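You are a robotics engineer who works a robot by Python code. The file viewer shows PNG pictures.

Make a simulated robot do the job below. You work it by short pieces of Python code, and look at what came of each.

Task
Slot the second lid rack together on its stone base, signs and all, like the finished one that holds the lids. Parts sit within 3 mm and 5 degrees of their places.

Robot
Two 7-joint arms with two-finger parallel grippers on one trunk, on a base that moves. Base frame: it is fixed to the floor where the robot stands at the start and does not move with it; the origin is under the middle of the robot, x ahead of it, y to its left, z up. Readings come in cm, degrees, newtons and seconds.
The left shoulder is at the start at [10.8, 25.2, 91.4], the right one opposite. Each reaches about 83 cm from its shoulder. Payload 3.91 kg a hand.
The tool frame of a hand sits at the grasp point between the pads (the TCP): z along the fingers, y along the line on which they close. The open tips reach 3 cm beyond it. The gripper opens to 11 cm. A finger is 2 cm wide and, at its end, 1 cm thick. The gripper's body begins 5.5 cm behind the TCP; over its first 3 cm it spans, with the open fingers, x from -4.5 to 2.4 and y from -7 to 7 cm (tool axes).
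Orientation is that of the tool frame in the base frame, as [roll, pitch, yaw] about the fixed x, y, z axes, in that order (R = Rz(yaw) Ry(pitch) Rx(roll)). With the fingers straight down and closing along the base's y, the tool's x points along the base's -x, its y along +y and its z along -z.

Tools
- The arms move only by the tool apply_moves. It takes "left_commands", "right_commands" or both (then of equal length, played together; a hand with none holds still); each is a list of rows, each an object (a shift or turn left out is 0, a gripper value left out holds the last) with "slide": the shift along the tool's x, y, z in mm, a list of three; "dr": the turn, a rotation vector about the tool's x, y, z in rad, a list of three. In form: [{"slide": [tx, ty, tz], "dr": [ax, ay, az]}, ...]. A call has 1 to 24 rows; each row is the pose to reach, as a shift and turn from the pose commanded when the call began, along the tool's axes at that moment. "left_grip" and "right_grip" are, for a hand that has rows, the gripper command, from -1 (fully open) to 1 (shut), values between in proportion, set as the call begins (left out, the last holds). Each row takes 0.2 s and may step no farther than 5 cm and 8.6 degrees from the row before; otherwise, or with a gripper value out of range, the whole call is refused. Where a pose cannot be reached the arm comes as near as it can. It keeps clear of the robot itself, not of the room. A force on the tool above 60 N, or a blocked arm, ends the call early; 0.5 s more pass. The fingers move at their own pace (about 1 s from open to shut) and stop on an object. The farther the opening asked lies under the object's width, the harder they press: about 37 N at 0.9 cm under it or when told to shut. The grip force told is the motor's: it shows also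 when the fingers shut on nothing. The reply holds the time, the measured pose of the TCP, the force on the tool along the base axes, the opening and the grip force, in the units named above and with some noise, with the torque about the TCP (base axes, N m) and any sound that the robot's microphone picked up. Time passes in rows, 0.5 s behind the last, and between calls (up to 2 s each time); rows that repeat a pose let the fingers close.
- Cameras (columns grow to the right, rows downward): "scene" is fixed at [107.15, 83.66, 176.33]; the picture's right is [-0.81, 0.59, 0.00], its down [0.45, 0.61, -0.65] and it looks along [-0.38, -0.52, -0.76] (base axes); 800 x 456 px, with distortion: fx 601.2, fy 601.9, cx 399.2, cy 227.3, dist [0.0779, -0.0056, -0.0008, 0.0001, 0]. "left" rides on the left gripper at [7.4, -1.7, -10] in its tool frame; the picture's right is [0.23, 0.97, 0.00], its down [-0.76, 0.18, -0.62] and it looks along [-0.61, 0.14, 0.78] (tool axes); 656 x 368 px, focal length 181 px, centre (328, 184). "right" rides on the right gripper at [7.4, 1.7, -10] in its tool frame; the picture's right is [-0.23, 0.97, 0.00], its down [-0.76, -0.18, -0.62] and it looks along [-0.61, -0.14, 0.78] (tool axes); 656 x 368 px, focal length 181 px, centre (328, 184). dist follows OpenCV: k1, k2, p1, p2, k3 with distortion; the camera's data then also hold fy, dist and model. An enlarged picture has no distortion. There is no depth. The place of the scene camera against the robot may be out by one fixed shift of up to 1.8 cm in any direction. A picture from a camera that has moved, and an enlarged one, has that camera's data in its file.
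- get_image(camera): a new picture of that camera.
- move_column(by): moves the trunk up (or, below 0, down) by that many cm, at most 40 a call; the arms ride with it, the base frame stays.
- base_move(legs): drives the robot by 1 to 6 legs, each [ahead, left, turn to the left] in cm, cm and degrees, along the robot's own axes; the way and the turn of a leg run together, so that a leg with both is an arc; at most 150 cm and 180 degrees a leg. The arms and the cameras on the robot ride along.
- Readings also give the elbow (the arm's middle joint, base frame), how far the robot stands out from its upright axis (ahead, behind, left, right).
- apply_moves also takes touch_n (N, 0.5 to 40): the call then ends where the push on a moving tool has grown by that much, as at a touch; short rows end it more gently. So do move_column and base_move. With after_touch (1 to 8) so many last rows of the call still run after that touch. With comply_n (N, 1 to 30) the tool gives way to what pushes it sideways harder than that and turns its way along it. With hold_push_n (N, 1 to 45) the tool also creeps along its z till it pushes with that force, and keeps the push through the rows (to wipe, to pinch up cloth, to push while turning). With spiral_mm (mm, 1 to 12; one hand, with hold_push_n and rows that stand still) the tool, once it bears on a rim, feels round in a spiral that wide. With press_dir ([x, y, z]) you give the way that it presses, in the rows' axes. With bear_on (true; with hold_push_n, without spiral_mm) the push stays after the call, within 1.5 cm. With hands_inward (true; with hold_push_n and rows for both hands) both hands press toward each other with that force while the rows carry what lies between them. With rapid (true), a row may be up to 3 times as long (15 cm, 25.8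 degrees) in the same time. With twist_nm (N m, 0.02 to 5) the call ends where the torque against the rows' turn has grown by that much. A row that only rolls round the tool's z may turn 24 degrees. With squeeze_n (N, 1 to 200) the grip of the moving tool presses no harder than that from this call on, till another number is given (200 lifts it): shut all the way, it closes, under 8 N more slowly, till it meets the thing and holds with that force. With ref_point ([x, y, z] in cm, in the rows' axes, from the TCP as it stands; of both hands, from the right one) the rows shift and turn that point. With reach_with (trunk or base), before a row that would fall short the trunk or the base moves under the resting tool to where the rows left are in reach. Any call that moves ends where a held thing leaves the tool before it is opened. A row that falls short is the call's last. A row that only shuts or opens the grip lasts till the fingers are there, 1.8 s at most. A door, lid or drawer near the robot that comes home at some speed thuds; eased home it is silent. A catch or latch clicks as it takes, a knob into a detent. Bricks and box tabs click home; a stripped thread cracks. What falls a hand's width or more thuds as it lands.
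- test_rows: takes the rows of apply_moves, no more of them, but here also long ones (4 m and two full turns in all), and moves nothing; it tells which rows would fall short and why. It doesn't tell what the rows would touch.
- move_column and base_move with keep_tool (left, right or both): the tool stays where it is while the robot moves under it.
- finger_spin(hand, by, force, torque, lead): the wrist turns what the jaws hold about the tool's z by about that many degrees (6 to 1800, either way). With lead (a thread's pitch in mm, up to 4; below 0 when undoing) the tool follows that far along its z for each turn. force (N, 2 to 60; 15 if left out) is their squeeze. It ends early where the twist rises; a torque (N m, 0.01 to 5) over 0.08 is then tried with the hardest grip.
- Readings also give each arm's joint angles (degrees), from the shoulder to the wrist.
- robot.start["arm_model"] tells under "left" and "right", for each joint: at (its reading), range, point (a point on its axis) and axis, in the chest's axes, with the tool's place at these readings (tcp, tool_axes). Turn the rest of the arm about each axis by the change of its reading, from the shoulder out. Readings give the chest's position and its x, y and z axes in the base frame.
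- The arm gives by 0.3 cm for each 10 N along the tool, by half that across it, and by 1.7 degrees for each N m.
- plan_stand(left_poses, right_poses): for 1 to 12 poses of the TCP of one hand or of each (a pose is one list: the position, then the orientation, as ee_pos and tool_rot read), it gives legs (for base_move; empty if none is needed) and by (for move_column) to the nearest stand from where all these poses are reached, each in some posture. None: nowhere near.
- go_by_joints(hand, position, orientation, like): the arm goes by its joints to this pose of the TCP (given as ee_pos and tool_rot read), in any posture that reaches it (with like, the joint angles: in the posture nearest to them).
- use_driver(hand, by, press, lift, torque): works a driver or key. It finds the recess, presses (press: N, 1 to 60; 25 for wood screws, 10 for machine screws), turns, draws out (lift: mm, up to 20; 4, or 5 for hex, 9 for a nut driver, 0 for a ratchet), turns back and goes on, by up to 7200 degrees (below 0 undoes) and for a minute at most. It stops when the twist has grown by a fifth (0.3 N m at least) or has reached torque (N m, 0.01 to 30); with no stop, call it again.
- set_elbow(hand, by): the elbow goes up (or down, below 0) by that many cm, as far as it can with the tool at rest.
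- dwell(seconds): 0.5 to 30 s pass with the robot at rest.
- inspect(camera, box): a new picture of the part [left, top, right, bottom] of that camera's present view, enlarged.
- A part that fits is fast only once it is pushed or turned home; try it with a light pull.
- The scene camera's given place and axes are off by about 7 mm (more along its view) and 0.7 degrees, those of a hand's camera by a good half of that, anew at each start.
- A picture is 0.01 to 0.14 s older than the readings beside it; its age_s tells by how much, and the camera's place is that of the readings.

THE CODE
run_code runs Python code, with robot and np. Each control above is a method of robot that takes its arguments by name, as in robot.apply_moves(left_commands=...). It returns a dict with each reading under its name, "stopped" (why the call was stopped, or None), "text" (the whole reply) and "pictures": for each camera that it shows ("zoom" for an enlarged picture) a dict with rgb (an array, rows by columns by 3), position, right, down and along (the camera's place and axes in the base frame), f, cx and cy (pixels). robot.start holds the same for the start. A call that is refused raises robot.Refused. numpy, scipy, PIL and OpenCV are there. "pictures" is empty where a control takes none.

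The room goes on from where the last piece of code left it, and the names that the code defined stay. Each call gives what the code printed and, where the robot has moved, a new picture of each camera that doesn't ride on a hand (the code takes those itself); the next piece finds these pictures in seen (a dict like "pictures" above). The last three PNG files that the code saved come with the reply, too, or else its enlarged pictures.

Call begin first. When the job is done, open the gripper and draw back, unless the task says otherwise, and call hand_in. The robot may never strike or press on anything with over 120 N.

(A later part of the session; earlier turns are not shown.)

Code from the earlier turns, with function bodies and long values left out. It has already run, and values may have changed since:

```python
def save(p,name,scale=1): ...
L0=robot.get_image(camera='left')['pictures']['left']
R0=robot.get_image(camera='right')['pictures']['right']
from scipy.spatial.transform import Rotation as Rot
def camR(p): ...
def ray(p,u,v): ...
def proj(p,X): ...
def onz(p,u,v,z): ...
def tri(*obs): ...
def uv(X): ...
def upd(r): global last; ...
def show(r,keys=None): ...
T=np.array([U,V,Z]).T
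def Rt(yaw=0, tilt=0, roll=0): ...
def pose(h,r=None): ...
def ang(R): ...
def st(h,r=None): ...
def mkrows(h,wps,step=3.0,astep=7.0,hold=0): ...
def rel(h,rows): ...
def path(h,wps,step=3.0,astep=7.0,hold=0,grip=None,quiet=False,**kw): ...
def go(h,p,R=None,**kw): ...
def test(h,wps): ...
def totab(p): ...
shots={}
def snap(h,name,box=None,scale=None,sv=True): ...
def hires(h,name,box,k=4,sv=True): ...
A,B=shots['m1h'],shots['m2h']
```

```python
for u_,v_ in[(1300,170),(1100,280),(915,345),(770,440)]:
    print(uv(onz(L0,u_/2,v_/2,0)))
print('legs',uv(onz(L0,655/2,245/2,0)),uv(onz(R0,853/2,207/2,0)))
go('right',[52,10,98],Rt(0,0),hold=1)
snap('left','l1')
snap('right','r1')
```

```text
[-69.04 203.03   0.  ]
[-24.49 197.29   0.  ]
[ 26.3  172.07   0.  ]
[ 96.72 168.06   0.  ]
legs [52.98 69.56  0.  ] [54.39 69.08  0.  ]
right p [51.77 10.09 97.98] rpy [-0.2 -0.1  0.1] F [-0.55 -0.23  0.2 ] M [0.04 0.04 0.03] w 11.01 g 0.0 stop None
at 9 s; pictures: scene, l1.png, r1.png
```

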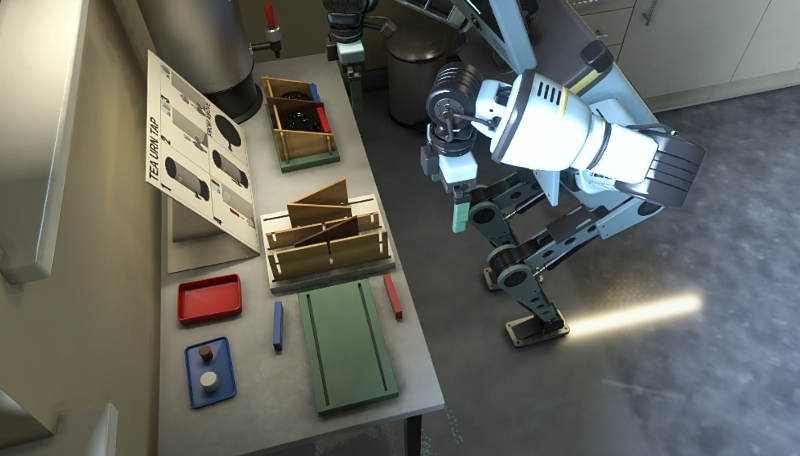

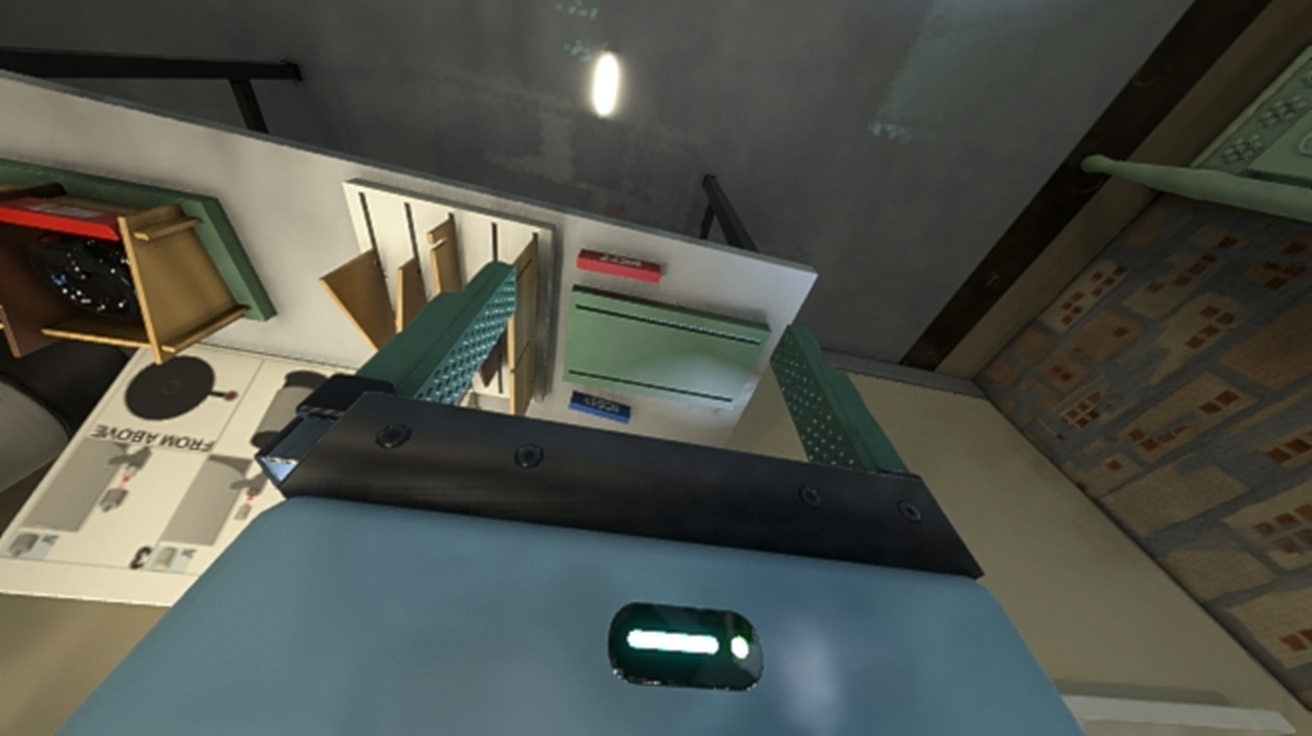

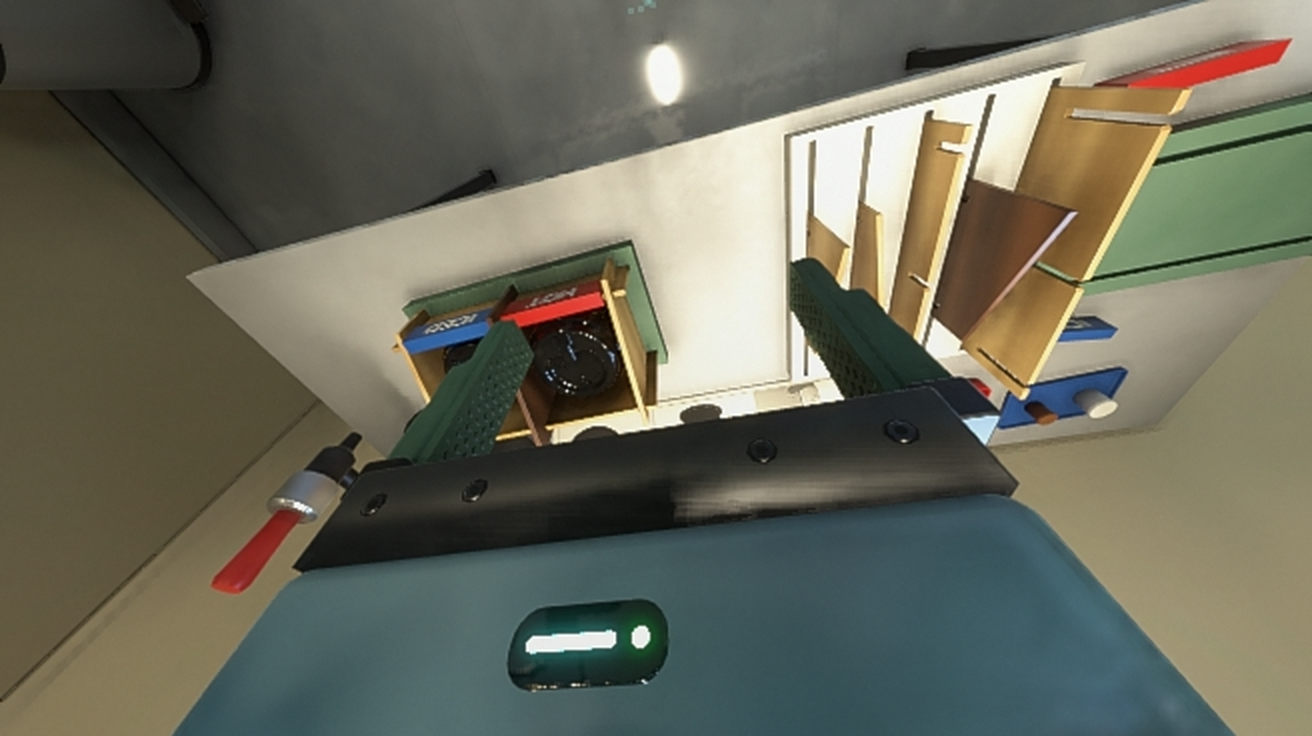

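```python
go('right',[42,-8,100],Rt(0,0),hold=1)
def basepose(p,R):
    return [float(x) for x in T@np.array(p,float)]+[float(x) for x in Rot.from_matrix(T@R).as_euler('xyz',degrees=True)]
P=[basepose([63,24,82],Rt(0)),basepose([63,24,95],Rt(0)),basepose([63,41,82],Rt(0)),basepose([69,58,82],Rt(90)),basepose([58,58,78],Rt(-90)),basepose([63,69,80],Rt(180)),basepose([63,48,80],Rt(180)),basepose([76,52,75],Rt(90)),basepose([52,50,75],Rt(90))]
print(robot.plan_stand(left_poses=P)['text'])
```

```text
right p [41.93 -7.83 99.95] rpy [-0.1 -0.1  0.1] F [ 0.1 -0.5 -0.1] M [-0.   -0.02  0.02] w 11.01 g 0.1 stop None
legs: [[15.0, 0.0, 0.0]]
by: 0.0
at 10 s; pictures: scene
```

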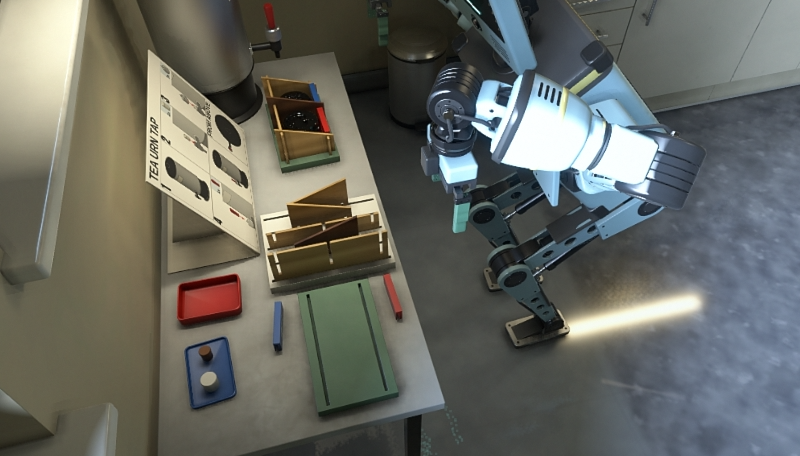

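```python
r=upd(robot.base_move(legs=[[0,12,0],[15,0,0]]))
cmd={h:pose(h) for h in('left','right')}
st('left');st('right');print(r['text'])
print(robot.plan_stand(left_poses=P)['text'])
snap('left','l2')
```

```text
left p [ 57.56  63.51 103.33] rpy [-0.   0.1  0.4] F [0.02 0.22 0.1 ] M [-0.    0.01  0.  ] w 11.03 g 0.0 stop None
right p [56.61  3.86 99.97] rpy [-0.2 -0.1  0. ] F [ 0.04 -0.09 -0.4 ] M [ 0.    0.02 -0.02] w 11.01 g 0.1 stop None
time_s: 13.4
left_ee_pos: [77.55, 36.51, 103.33]
left_tool_rot: [-180.0, -0.1, 157.8]
left_contact_force: [0.1, 0.2, 0.1]
left_moment: [0.0, 0.01, 0.0]
left_gripper_width: 11.03
left_grasp_force: 0.0
left_joint angles: [31.7, 129.9, 36.2, 98.7, 133.9, -103.0, 30.3]
left_elbow: [57.75, 58.61, 113.44]
right_ee_pos: [53.75, -18.19, 99.97]
right_tool_rot: [-179.8, 0.1, 157.4]
right_contact_force: [0.0, -0.1, -0.4]
right_moment: [0.01, 0.02, -0.02]
right_gripper_width: 11.01
right_grasp_force: 0.1
right_joint angles: [161.4, 48.2, -76.2, 109.9, -55.3, 115.3, -107.3]
right_elbow: [34.1, -37.28, 104.52]
trunk travel left (down, up): [-17.4, 34.0]
robot x, y, heading: [23.73, 19.1, -22.2]
stands out: [48.4, 32.4, 57.6, 55.2]
chest position: [32.25, 15.53, 92.62]
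chest axes: [[0.7033, -0.2885, -0.6497], [0.3795, 0.9252, 0.0], [0.6011, -0.2466, 0.7602]]
legs: []
by: 0.0
at 13 s; pictures: scene, l2.png
```

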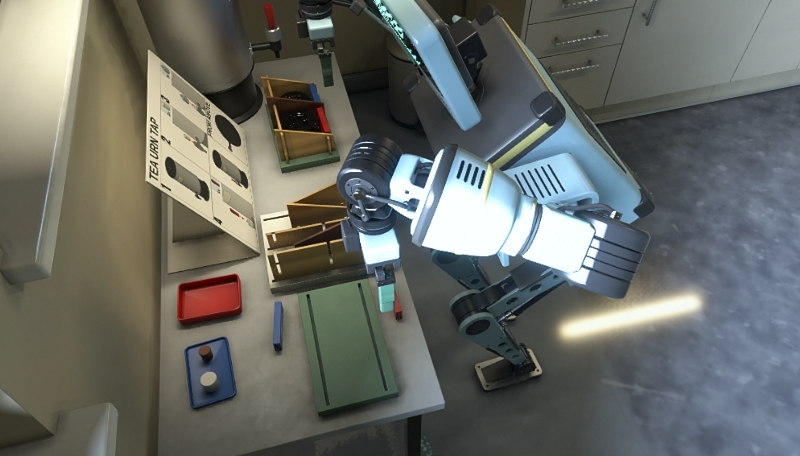

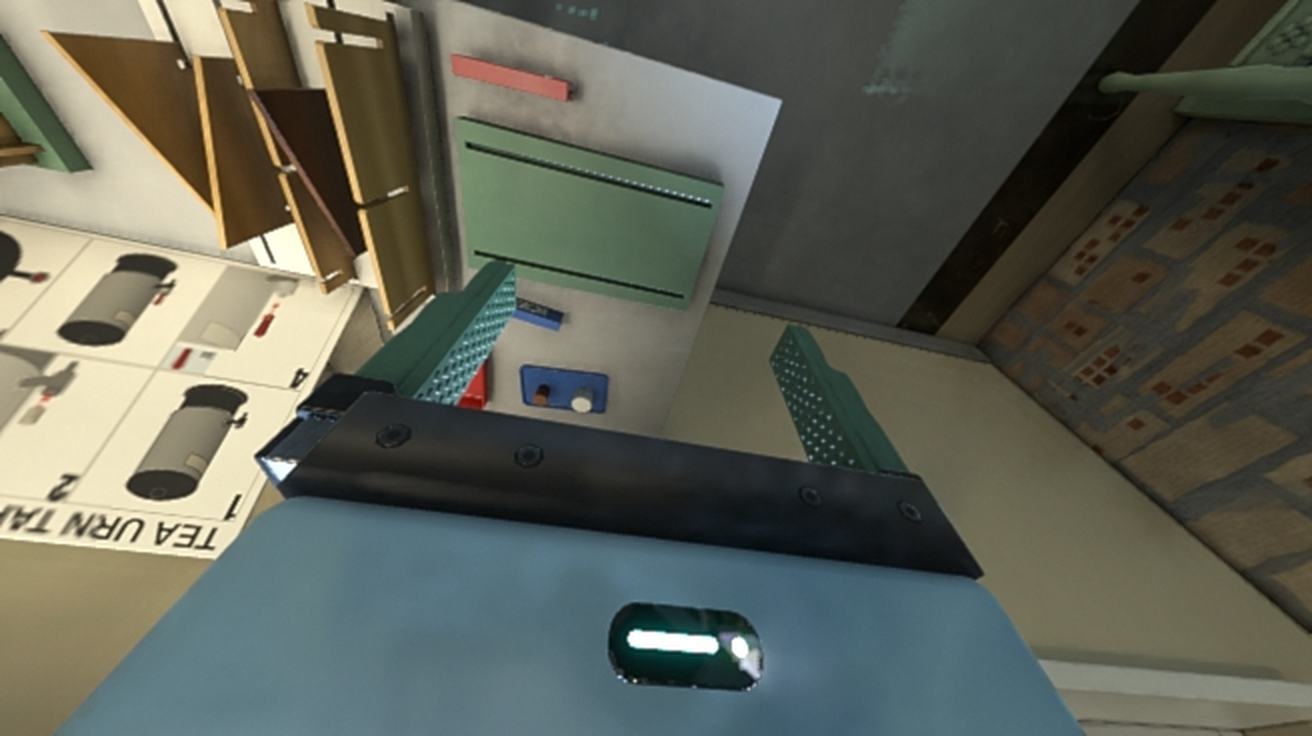

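```python
def roi(h,pts,m=6):
    p=totab(robot.get_image(camera=h)['pictures'][h]); x=proj(p,pts)
    W,H=(800,456) if h=='scene' else (656,368)
    return [int(max(0,x[:,0].min()-m)),int(max(0,x[:,1].min()-m)),int(min(W,x[:,0].max()+m)),int(min(H if h=='scene' else 240,x[:,1].max()+m))]
basepts=np.array([[56,44,74],[71.5,44,74],[71.5,71,74],[56,71,74]])
def settle(h,t=0.6):
    r=upd(robot.dwell(seconds=t)); return r
go('left',[65,59,92],Rt(0,0),hold=2)
hires('left','c1',roi('left',basepts),5); print(last['left_joint angles'])
test('left',[([62,59,93],Rt(90))]);test('left',[([62,59,93],Rt(-90))])
test('left',[([62,59,93],Rt(90)),([62,59,93],Rt(179))]);test('left',[([62,59,93],Rt(-90)),([62,59,93],Rt(-179))])
```

```text
left p [65.06 59.05 92.03] rpy [ 0.  -0.1 -0.1] F [0.96 0.29 0.  ] M [ 0.02 -0.01  0.01] w 11.03 g 0.1 stop None
[15.0, 135.1, 35.7, 102.4, 129.2, -83.2, 33.6]
every row is in reach
every row is in reach
left hand would fall short: row 2 (row 2: joint 2, 7 at its end (1 is at the shoulder); short by 0.1 cm and 30.0 degrees; another posture of the arm reaches the last pose; with reach_with the robot looks for a place from which the rows are in reach)
every row is in reach
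at 15 s; pictures: scene, c1.png
```

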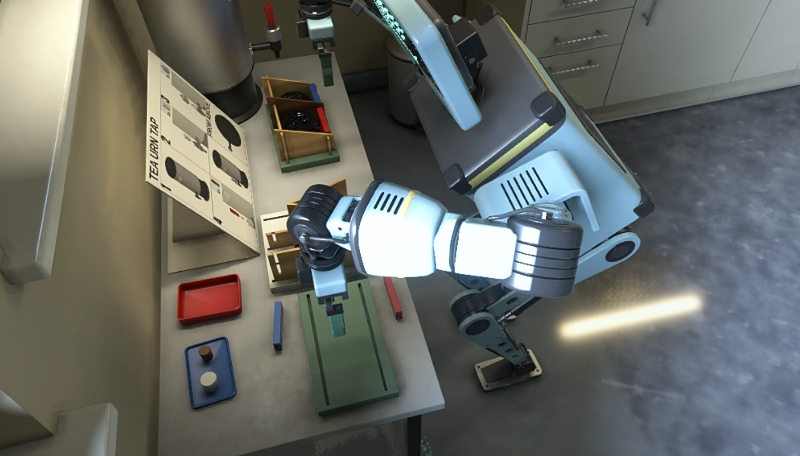

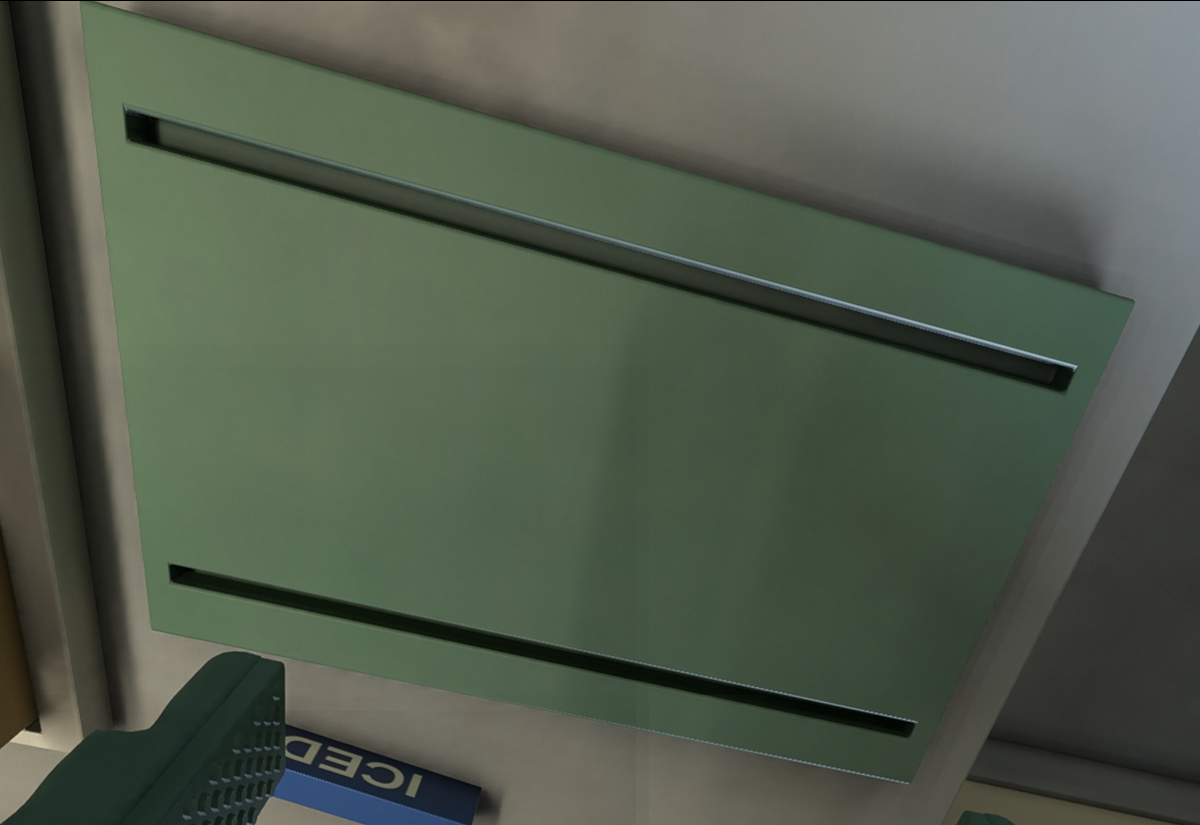

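```python
go('left',[63,54,94],Rt(90,0),hold=3)
hires('left','c2',roi('left',basepts),5); print(last['left_joint angles'])
path('left',[([63,58,94],Rt(0,0)),([63,62,93],Rt(-90,0))],hold=3)
hires('left','c3',roi('left',basepts),5); print(last['left_joint angles'])
go('left',[65,58,93],Rt(-179.9,0),hold=3)
hires('left','c4',roi('left',basepts),5); print(last['left_joint angles'])
```

```text
left p [62.82 53.93 93.94] rpy [ 0.1 -0.2 89.9] F [0.38 0.92 0.9 ] M [ 0.01 -0.01  0.01] w 11.03 g 0.1 stop None
[13.7, 137.3, 44.2, 105.7, 131.2, -85.4, 132.4]
left p [62.96 62.21 93.01] rpy [  0.1   0.1 -90. ] F [-0.32  0.52 -0.1 ] M [-0.    0.01  0.01] w 11.03 g 0.0 stop None
[-2.1, 119.7, 65.9, 103.6, 115.8, -102.3, -49.0]
left p [64.92 57.85 93.05] rpy [ -0.2   0.  180. ] F [-0.38 -0.38 -0.1 ] M [ 0.01 -0.02  0.01] w 11.03 g 0.0 stop None
[-11.4, 125.2, 76.0, 101.5, 114.6, -102.9, -133.5]
at 28 s; pictures: scene, c2.png, c3.png, c4.png
```

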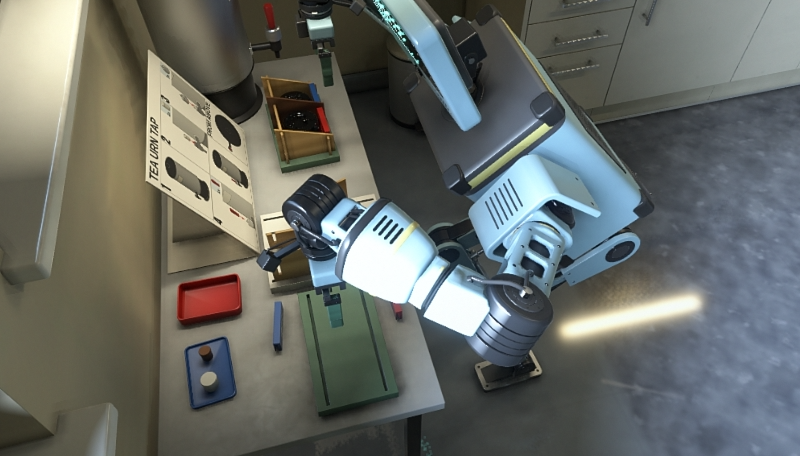

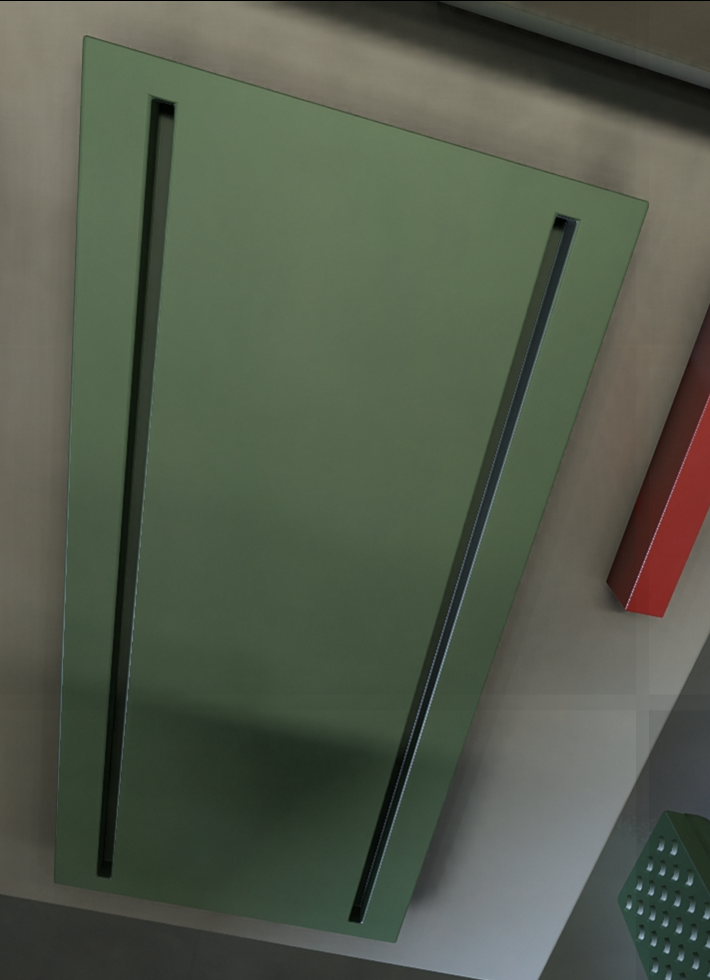

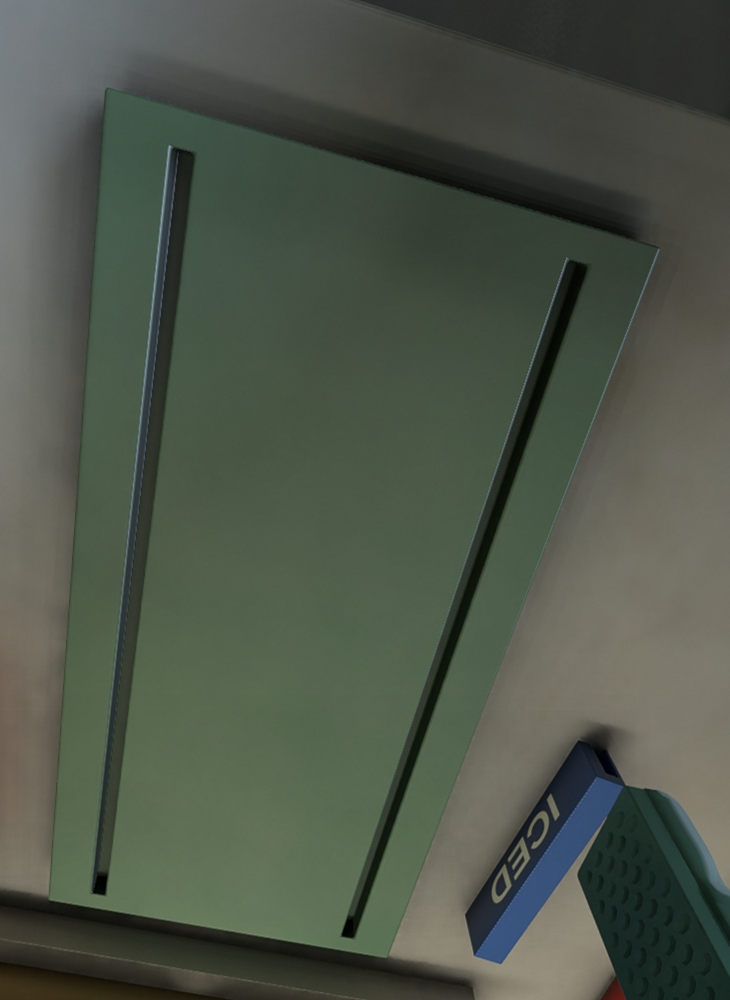

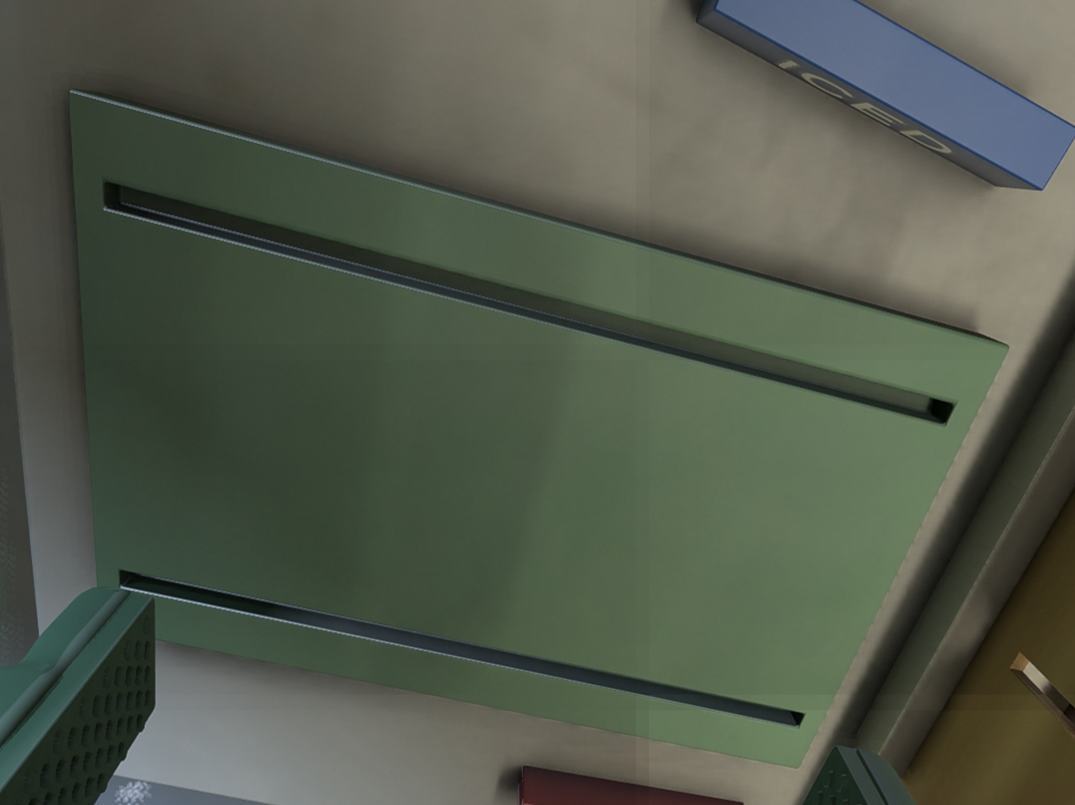

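```python
from scipy.optimize import least_squares
obs={
'c1':dict(FL=(1135,301),BL=(910,783),BR=(152,629),fRf=(123,105),fRb=(126,141),fLf=(1077,367),fLb=(1066,392),bRf=(168,564),bRb=(170,582),bLf=(917,722),bLb=(910,738)),
'c2':dict(BR=(85,36),FR=(649,203),FL=(397,942),BL=(54,882),bRb=(150,96),bRf=(176,103),bLb=(97,876),bLf=(111,878),fRb=(556,213),fRf=(580,220),fLb=(349,921),fLf=(362,923)),
'c3':dict(FL=(106,88),BL=(659,249),BR=(388,957),FR=(50,899),fLf=(169,146),fLb=(195,152),fRf=(92,893),fRb=(106,895),bLf=(567,258),bLb=(589,264),bRf=(341,936),bRb=(354,938)),
'c4':dict(BL=(70,90),BR=(1008,346),FR=(799,768),bLb=(103,180),bLf=(104,209),bRb=(957,402),bRf=(947,425),fLb=(119,570),fLf=(120,587),fRb=(804,713),fRf=(799,727))}
HE={'left':np.zeros(6),'right':np.zeros(6)}
def corr(p,he=None):
    he=HE[p['cam']] if he is None else he
    R=camR(p); q=dict(p); q['position']=p['position']+R@he[:3]
    R2=R@Rot.from_rotvec(np.radians(he[3:6])).as_matrix()
    q['right'],q['down'],q['along']=R2.T
    return q
def basemodel(b):
    cu,cv,z,yaw,W,Ln,gs,gw,gl=b
    c,s=np.cos(np.radians(yaw)),np.sin(np.radians(yaw))
    f=lambda a,l:np.array([cu+c*a-s*l,cv+s*a+c*l,z])
    d={}
    for n,sa in(('F',-1),('B',1)):
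        for m,sl in(('R',-1),('L',1)):
            d[n+m]=f(sa*W/2,sl*Ln/2)
            for k,sw in(('f',-1),('b',1)):
                d[n.lower()+m+k]=f(sa*gs/2+sw*gw/2,sl*gl/2)
    return d
def res(x):
    d=basemodel(x[6:]);r=[]
    for n,o in obs.items():
        q=corr(shots[n],x[:6])
        for k,px in o.items(): r+=list(proj(q,d[k])[0]-np.array(px)-0.5)
    return np.r_[r,x[:3]/0.3,x[3:6]/0.4]
x0=np.r_[np.zeros(6),64,57,74,0,14.5,25.5,10.6,0.7,24]
s=least_squares(res,x0);print(s.x[:6],s.x[6:]);rr=res(s.x)[:-6].reshape(-1,2);print(np.sqrt((rr**2).mean()))
i=0
for n,o in obs.items(): print(n,rr[i:i+len(o)].mean(0),rr[i:i+len(o)].std(0));i+=len(o)
```

```text
[ 0.3  -0.01 -0.13  0.11 -0.85  0.37] [63.64 57.58 74.21 -0.17 14.31 25.33 10.45  0.61 23.94]
1.4005586443234521
c1 [ 0.72 -0.67] [0.93 0.79]
c2 [ 0.13 -1.07] [0.91 0.71]
c3 [1.   1.42] [1.23 0.55]
c4 [-2.    0.46] [1.04 0.82]
at 28 s; pictures: none, as the robot has not moved
```

```python
HE['left']=s.x[:6].copy(); BASE=s.x[6:].copy()
standpts=np.array([[50,21,74],[77,21,74],[77,42,74],[50,42,74],[50,40,83],[77,40,83],[56,22,85],[70,22,85]])
go('left',[63,50,95],Rt(-90,0),hold=3)
hires('left','s1',roi('left',standpts),4); print(last['left_joint angles'])
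go('left',[61,33,97],Rt(0,0),hold=3)
hires('left','s2',roi('left',standpts),4); print(last['left_joint angles'])
```

```text
left p [63.03 50.04 95.03] rpy [  0.1   0.2 -90.2] F [ 0.68 -0.58  0.4 ] M [ 0.01 -0.03  0.01] w 11.03 g 0.0 stop None
[-1.1, 135.9, 66.9, 103.9, 125.0, -94.8, -36.3]
OFF by 7.5587751071832425 161.3, 48.2, -76.2, 110.0, -55.3, 115.3, -107.3]
right_elbow: [34.32, -37.38, 104.49]
left joints allow a turn about the tool's z of: [200.0, -140.0]
trunk travel left (down, up): [-17.4, 34.0]
robot x, y, heading: [23.64, 18.69, -22.4]
stands out: [52.9, 32.4, 47.4, 55.3]
chest position: [32.23, 15.5, 92.57]
chest axes: [[0.704, -0.2887, -0.6489], [0.3794, 0.9252, 0.0], [0.6003, -0.2462, 0.7609]]
left p [61.93 40.46 96.17] rpy [ -0.1  -0.4 -38. ] F [-0.35 -0.47 -0.7 ] M [0.02 0.01 0.01] w 11.03 g 0.1 stop None
[-14.2, 146.7, 87.0, 101.3, 122.4, -99.7, 32.0]
at 33 s; pictures: scene, s1.png, s2.png
```

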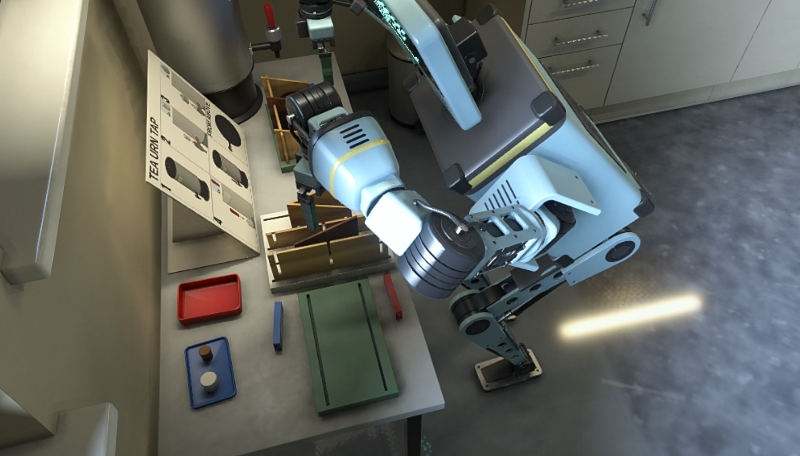

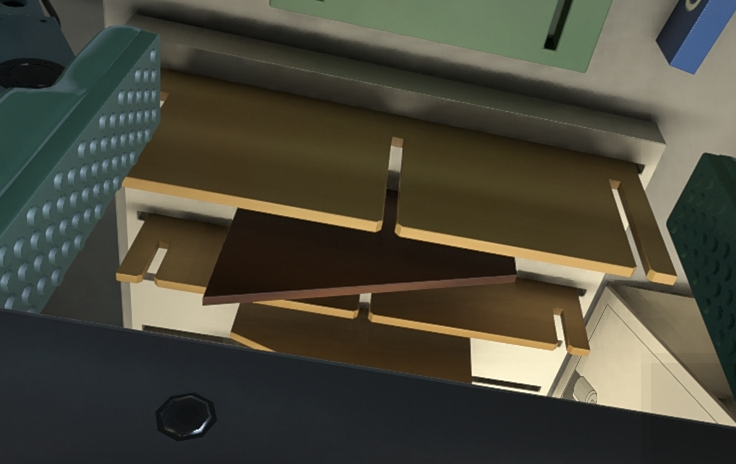

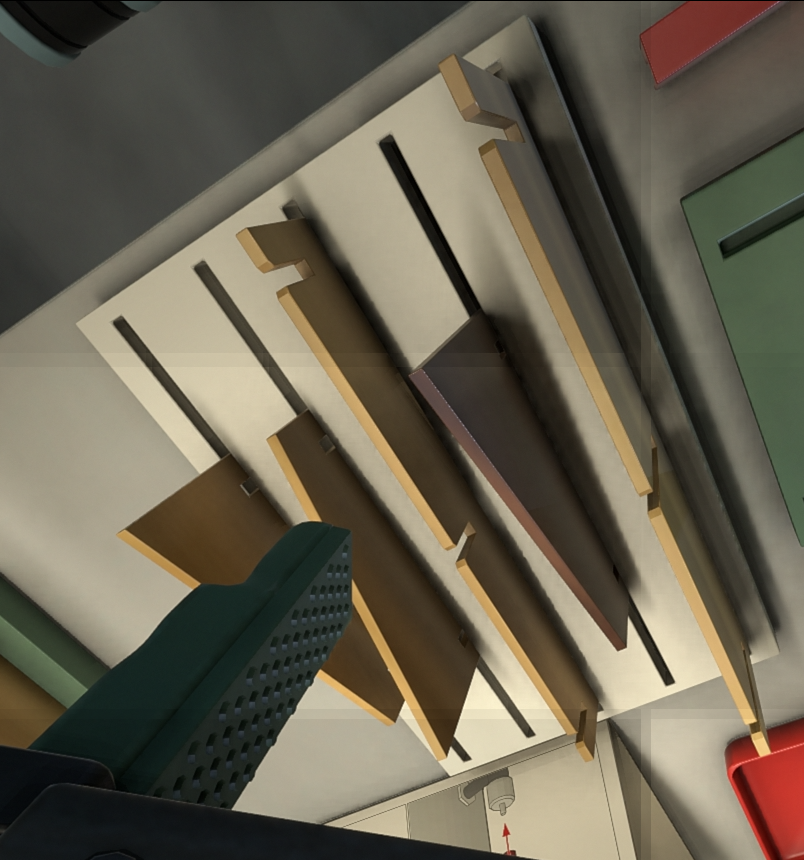

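```python
print(last['text'][:600])
go('left',[58,58,97],Rt(0,0),hold=1)
r=upd(robot.move_column(by=15))
cmd={h:pose(h) for h in('left','right')}
print(r['text'])
test('left',[([63,41,95],Rt(0)),([63,41,82],Rt(0)),([63,24,95],Rt(0)),([63,24,82],Rt(0))])
```

```text
time_s: 33.1
left_ee_pos: [72.72, 13.55, 96.17]
left_tool_rot: [-179.9, 0.4, 119.4]
left_contact_force: [-0.5, -0.3, -0.7]
left_moment: [0.02, 0.0, 0.01]
left_gripper_width: 11.03
left_grasp_force: 0.1
left_joint angles: [-14.2, 146.7, 87.0, 101.3, 122.4, -99.7, 32.0]
left_elbow: [71.45, 43.41, 108.1]
left hand out of reach, approached as far as the arm can: row 8 (row 8: joint 2 at its end (1 is at the shoulder); short by 0.8 cm and 3.0 degrees)
right_ee_pos: [53.72, -18.18, 100.02]
right_tool_rot: [-179.8, 0.1, 157.4]
right_contact_force: [0.5, -1.2, -0.2]
right_moment: [0.03, -0.03, 0.06]
r
left p [57.63 57.6  96.83] rpy [-0.1  0.1  0.4] F [-0.12 -1.02  0.3 ] M [0.01 0.01 0.03] w 11.03 g 0.1 stop None
time_s: 37.2
left_ee_pos: [75.66, 31.22, 111.74]
left_tool_rot: [-180.0, -0.1, 157.6]
left_contact_force: [0.2, -0.2, 0.8]
left_moment: [0.02, 0.0, 0.0]
left_gripper_width: 11.03
left_grasp_force: 0.2
left_joint angles: [12.0, 132.8, 41.6, 104.5, 131.8, -92.0, 38.4]
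left_elbow: [59.06, 56.91, 127.56]
right_ee_pos: [53.63, -18.12, 115.01]
right_tool_rot: [-179.8, 0.0, 157.4]
right_contact_force: [-0.3, -0.9, 1.0]
right_moment: [0.01, 0.02, 0.0]
right_gripper_width: 11.01
right_grasp_force: 0.0
right_joint angles: [153.4, 46.0, -79.2, 103.9, -58.5, 115.2, -112.4]
right_elbow: [32.64, -35.49, 119.42]
trunk travel left (down, up): [-32.4, 19.0]
robot x, y, heading: [23.65, 18.69, -22.4]
stands out: [48.8, 31.2, 56.4, 54.2]
chest position: [29.14, 16.76, 107.12]
chest axes: [[0.7815, -0.3206, -0.5353], [0.3795, 0.9252, -0.0001], [0.4953, -0.2031, 0.8447]]
left hand would fall short: row 3, 4 (row 3: joint 2 at its end (1 is at the shoulder); short by 19.3 cm and 0.0 degrees; another posture of the arm reaches the last pose; with reach_with the robot looks for a place from which the rows are in reach)
at 37 s; pictures: scene
```

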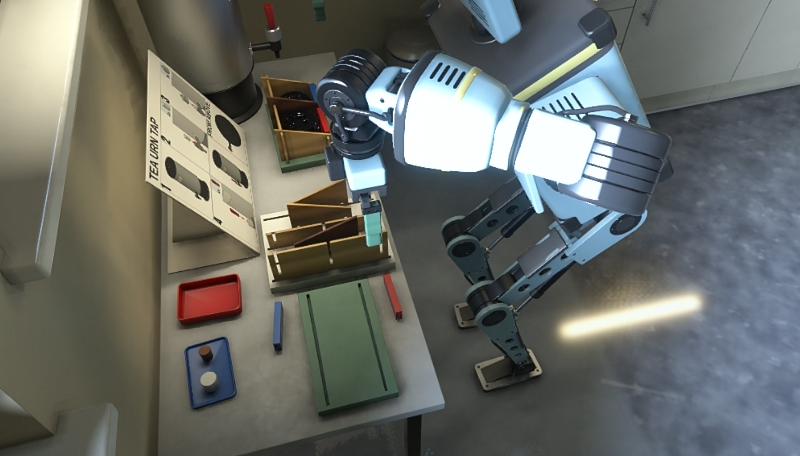

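```python
AM=robot.start['arm_model']
def fk(h,q,chest=None):
    m=AM[h]; R=np.eye(3);t=np.zeros(3);pts=[]
    for i in range(7):
        a=np.array(m['axis'][i]);p=np.array(m['point'][i])
        pts.append(R@p+t)
        Ri=Rot.from_rotvec(a/np.linalg.norm(a)*np.radians(q[i]-m['at'][i])).as_matrix()
        t=R@(p-Ri@p)+t;R=R@Ri
    P=R@np.array(m['tcp'])+t; Rr=R@np.array(m['tool_axes']).T
    cp,cR=chest or chestpose()
    return cp+cR@P,cR@Rr,[cp+cR@x for x in pts]
def chestpose(r=None):
    r=r or last
    return T.T@np.array(r['chest position']),T.T@np.array(r['chest axes']).T
print(fk('left',last['left_joint angles'])[:2],pose('left'),chestpose())
def ik(h,p,R,q0,chest=None,w=0.02):
    rg=np.array(AM[h]['range']);mid=rg.mean(1);half=(rg[:,1]-rg[:,0])/2
    def f(q):
        P,Rr,_=fk(h,q,chest)
        return np.r_[P-p,np.degrees(Rot.from_matrix(Rr@R.T).as_rotvec())*0.5,w*10*((q-mid)/half)**4]
    s=least_squares(f,np.clip(q0,rg[:,0]+1,rg[:,1]-1),bounds=(rg[:,0],rg[:,1]),max_nfev=60)
    return s.x,np.linalg.norm(s.fun[:6]),np.minimum(s.x-rg[:,0],rg[:,1]-s.x).min()
ch=chestpose()
for q0 in ([12,132,41,104,131,-92,38],[120,40,-70,90,-50,100,0],[120,40,70,90,50,-100,0],[90,50,-50,90,60,-90,0]):
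  print(q0)
  for p,y in [([63,24,82],0),([63,24,95],0),([63,41,82],0),([63,41,95],0),([69,58,83],-90),([58,58,78],-90),([63,69,80],-179),([63,48,80],-179),([76,52,75],-90)]:
    q,e,m=ik('left',np.array(p,float),Rt(y),np.array(q0,float),ch);print('  ',p,y,np.round(q),round(e,2),round(m),fk('left',q,ch)[2][3])
```

```text
(array([ 57.82,  57.91, 111.78]), array([[-1.  , -0.01, -0.  ],
       [-0.01,  1.  ,  0.  ],
       [ 0.  ,  0.  , -1.  ]])) (array([ 57.85,  57.9 , 111.74]), array([[-1., -0., -0.],
       [-0.,  1., -0.],
       [ 0., -0., -1.]])) (array([ 20.46,  26.67, 107.12]), array([[ 0.84, -0.01,  0.54],
       [ 0.  ,  1.  ,  0.  ],
       [-0.54, -0.  ,  0.84]]))
[12, 132, 41, 104, 131, -92, 38]
   [63, 24, 82] 0 [-66. 147.  90. 114.  81. -76.  81.] 12.01 0 [ 51.2   67.64 101.98]
   [63, 24, 95] 0 [-47. 147.  90. 113.  99. -79.  80.] 12.08 0 [ 50.98  67.64 111.5 ]
   [63, 41, 82] 0 [-49. 146.  71. 108.  92. -74.  72.] 0.0 1 [ 51.    68.17 109.38]
   [63, 41, 95] 0 [-36. 145.  77. 107. 107. -85.  69.] 0.0 2 [ 49.23  68.55 115.94]
   [69, 58, 83] -90 [-39. 132.  56.  95. 101. -69. -49.] 0.0 15 [ 45.35  74.98 112.28]
   [58, 58, 78] -90 [-32. 124.  41. 119.  89. -59. -33.] 0.0 23 [ 41.09  78.5  112.7 ]
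   [63, 69, 80] -179 [ -28.  117.   39.  102.   98.  -64. -148.] 0.0 24 [ 37.69  80.74 112.22]
   [63, 48, 80] -179 [ -45.  138.   61.  110.   93.  -68. -115.] 0.0 9 [ 48.01  72.38 110.58]
   [76, 52, 75] -90 [-60. 147.  72.  72.  94. -71. -52.] 0.01 0 [ 51.34  67.76 103.85]
[120, 40, -70, 90, -50, 100, 0]
   [63, 24, 82] 0 [123.   8. -99.  89. -89.  81. -99.] 0.0 31 [ 55.4   53.49 105.94]
   [63, 24, 95] 0 [ 137.    8.  -95.   88.  -75.   88. -101.] 0.0 27 [ 54.31  53.6  114.48]
   [63, 41, 82] 0 [ 123.   35.  -99.  108.  -93.   81. -108.] 0.0 34 [ 50.75  68.93 105.66]
   [63, 41, 95] 0 [ 138.   35.  -95.  107.  -77.   90. -110.] 0.0 25 [ 49.84  68.89 113.34]
   [69, 58, 83] -90 [121.  52. -95.  95. -91.  84. 133.] 0.0 31 [ 44.55  76.54 105.36]
   [58, 58, 78] -90 [ 107.   65.  -88.  119. -102.   82.  144.] 0.0 25 [ 37.89  80.95 101.62]
   [63, 69, 80] -179 [112.  71. -89. 102. -95.  82.  33.] 0.0 33 [ 35.54  82.33 103.56]
   [63, 48, 80] -179 [118.  46. -97. 110. -96.  81.  65.] 0.0 34 [ 47.03  73.94 103.95]
   [76, 52, 75] -90 [112.  34. -94.  72. -95.  78. 128.] 0.0 37 [ 50.62  68.28 100.62]
[120, 40, 70, 90, 50, -100, 0]
   [63, 24, 82] 0 [122.   8. -98.  89.  90. -82.  81.] 0.0 31 [ 55.38  53.58 105.36]
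   [63, 24, 95] 0 [136.   8. -94.  88. 104. -89.  79.] 0.0 26 [ 54.43  53.64 113.97]
   [63, 41, 82] 0 [122.  36. -98. 108.  87. -82.  72.] 0.0 33 [ 50.72  68.98 105.26]
   [63, 41, 95] 0 [137.  36. -95. 107. 103. -90.  70.] 0.0 25 [ 49.88  68.91 113.13]
   [69, 58, 83] -90 [119.  53. -92.  95.  88. -85. -47.] 0.01 30 [ 44.48  76.58 104.68]
   [58, 58, 78] -90 [ 99.  65. -79. 119.  76. -86. -36.] 0.01 25 [37.46 80.87 99.92]
   [63, 69, 80] -179 [  94.  -23.   67.  102.  -66. -105.  110.] 0.0 0 [50.62 41.57 92.18]
   [63, 48, 80] -179 [  56.  -23.   11.  108.  -32. -115.  160.] 7.09 0 [37.01 39.48 78.88]
   [76, 52, 75] -90 [107.  34. -85.  72.  79. -83. -52.] 0.01 32 [50.15 68.27 98.54]
[90, 50, -50, 90, 60, -90, 0]
   [63, 24, 82] 0 [122.   8. -98.  89.  90. -82.  81.] 0.0 31 [ 55.38  53.58 105.36]
   [63, 24, 95] 0 [136.   8. -94.  88. 104. -89.  79.] 0.0 26 [ 54.43  53.64 113.97]
   [63, 41, 82] 0 [122.  36. -98. 108.  87. -82.  72.] 0.0 33 [ 50.71  68.98 105.24]
   [63, 41, 95] 0 [137.  36. -95. 107. 103. -90.  70.] 0.0 25 [ 49.88  68.91 113.13]
   [69, 58, 83] -90 [120.  52. -94.  95.  88. -84. -47.] 0.0 31 [ 44.52  76.56 105.09]
   [58, 58, 78] -90 [109.  65. -91. 119.  79. -81. -35.] 0.0 25 [ 38.02  80.96 102.17]
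   [63, 69, 80] -179 [ 112.   71.  -89.  102.   85.  -82. -147.] 0.0 25 [ 35.55  82.34 103.62]
   [63, 48, 80] -179 [ 118.   46.  -97.  110.   84.  -82. -115.] 0.0 33 [ 46.98  73.97 103.72]
   [76, 52, 75] -90 [111.  34. -92.  72.  83. -79. -52.] 0.0 36 [ 50.5   68.31 100.09]
at 37 s; pictures: none, as the robot has not moved
```

```python
go('left',[45,75,108],Rt(0,0),hold=1)
print(last['left_joint angles'])
q,e,m=ik('left',np.array([45,75,108.]),Rt(0),np.array([122,60,-95,108,87,-82,60.]));print(q,e,m)
qa=np.array(last['left_joint angles'])
for t in np.linspace(0,1,6):
    P_,R_,pts=fk('left',qa+(q-qa)*t);print(P_,pts[3],pts[5])
```

```text
left p [ 45.03  74.95 108.2 ] rpy [0.1 0.  0.2] F [-0.49 -0.64  0.8 ] M [-0.01  0.02  0.02] w 11.03 g 0.1 stop None
[75.5, 103.2, -10.7, 117.1, 115.6, -114.1, 26.3]
[ 64.06 124.54 -15.7  117.17 125.11 -93.66  13.59] 0.0008094713517076031 21.335845486538133
[ 45.07  74.81 108.18] [ 19.17  84.46 113.49] [ 45.08  74.79 127.18]
[ 44.93  74.84 108.06] [ 17.91  83.85 115.36] [ 45.04  74.94 127.05]
[ 44.85  74.87 107.98] [ 16.83  83.08 117.3 ] [ 45.01  75.03 126.97]
[ 44.83  74.9  107.94] [ 15.93  82.14 119.28] [ 44.99  75.08 126.93]
[ 44.88  74.94 107.95] [ 15.23  81.04 121.3 ] [ 44.98  75.06 126.94]
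[ 45.  75. 108.] [ 14.73  79.78 123.31] [ 45.    74.99 126.99]
at 40 s; pictures: scene
```

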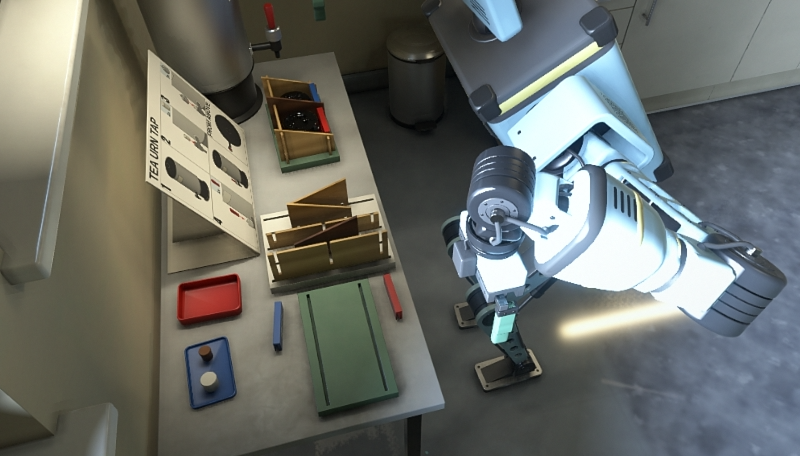

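```python
tp=np.array([54,62,102.])
q,e,m=ik('left',tp,Rt(0),np.array([135,55,-92,108,100,-88,55.]));print(q,e,m)
for t in np.linspace(0,1,6):
    P_,R_,pts=fk('left',qa+(q-qa)*t);print(P_,pts[3],pts[5])
bp=basepose(tp,Rt(0))
r=upd(robot.go_by_joints(hand='left',position=bp[:3],orientation=bp[3:],like=[float(x) for x in q]))
cmd={h:pose(h) for h in('left','right')};st('left');print(last['left_joint angles'])
test('left',[([63,41,95],Rt(0)),([63,41,82],Rt(0)),([63,24,95],Rt(0)),([63,24,82],Rt(0)),([63,24,95],Rt(0)),([63,50,95],Rt(-90)),([63,69,82],Rt(-179))])
```

```text
[ 142.96   72.87  -85.61  121.5   108.47 -107.13   51.37] 0.001845588994401108 7.870787145347791
[ 45.07  74.81 108.18] [ 19.17  84.46 113.49] [ 45.08  74.79 127.18]
[ 46.67  73.52 105.22] [ 20.96  85.12 110.15] [ 46.58  75.13 124.15]
[ 48.8   71.01 103.14] [ 23.88  85.27 108.03] [ 48.8   73.55 121.96]
[ 50.95  67.83 102.03] [ 27.38  84.91 107.44] [ 51.1   70.43 120.84]
[ 52.74  64.62 101.73] [ 30.83  84.11 108.48] [ 52.94  66.34 120.64]
[ 54.  62. 102.] [ 33.62  82.93 111.04] [ 54.    61.99 120.99]
left p [ 54.09  62.12 101.98] rpy [-0.2 -0.1  0.1] F [-0.25  0.87 -0.7 ] M [ 0.03 -0.01 -0.02] w 11.03 g 0.1 stop None
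[134.5, 72.6, -76.9, 121.4, 107.0, -108.9, 52.0]
every row is in reach
at 43 s; pictures: scene
```

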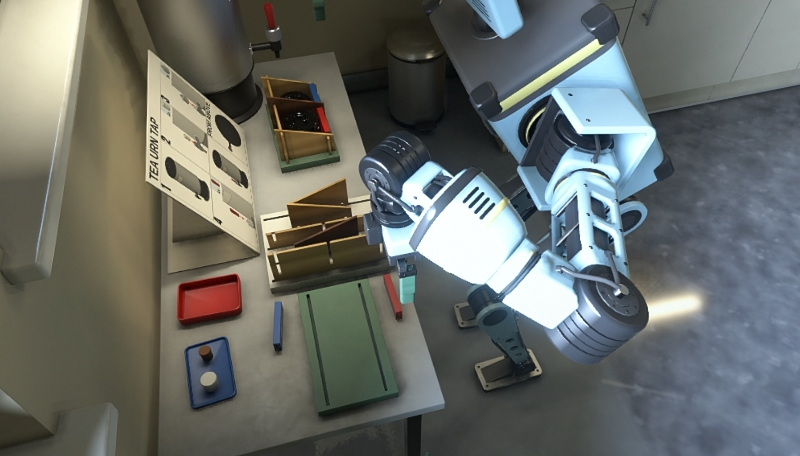

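```python
go('right',[46,-8,112],Rt(0,0))
path('left',[([60,45,98],Rt(0)),([62,35,97],Rt(0,0))],hold=3)
hires('left','s3',roi('left',standpts),4); print(last['left_joint angles'])
go('left',[63,27,96],Rt(80,0),hold=3)
hires('left','s4',roi('left',standpts),4); print(last['left_joint angles'])
```

```text
OFF by 1.5265318512448802 6: joint 1, 6 at its end (1 is at the shoulder); short by 1.5 cm and 0.0 degrees)
right joints allow a turn about the tool's z of: [290.0, -50.0]
trunk travel left (down, up): [-33.0, 18.4]
robot x, y, heading: [23.65, 18.69, -22.4]
stands out: [45.0, 31.0, 63.2, 62.7]
chest position: [29.1, 16.98, 107.77]
chest axes: [[0.785, -0.322, -0.5292], [0.3794, 0.9252, -0.0002], [0.4897, -0.2006, 0.8485]]
right p [ 46.98  -6.84 112.19] rpy [-0.1 -0.2  0.1] F [ 0.12 -0.28  0.  ] M [-0.02  0.04 -0.01] w 11.01 g 0.2 stop None
left p [61.96 34.77 96.61] rpy [0.1 0.  0.1] F [0.33 0.25 0.  ] M [-0.03  0.01  0.05] w 11.03 g 0.1 stop None
[128.1, 25.8, -83.1, 103.4, 98.0, -98.1, 78.3]
left p [62.95 26.83 95.92] rpy [ 0.3 -0.2 80. ] F [ 0.62 -0.18  0.1 ] M [0.01 0.04 0.  ] w 11.03 g 0.1 stop None
[130.4, 12.5, -87.9, 91.9, 98.9, -94.0, 159.6]
at 51 s; pictures: scene, s3.png, s4.png
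```

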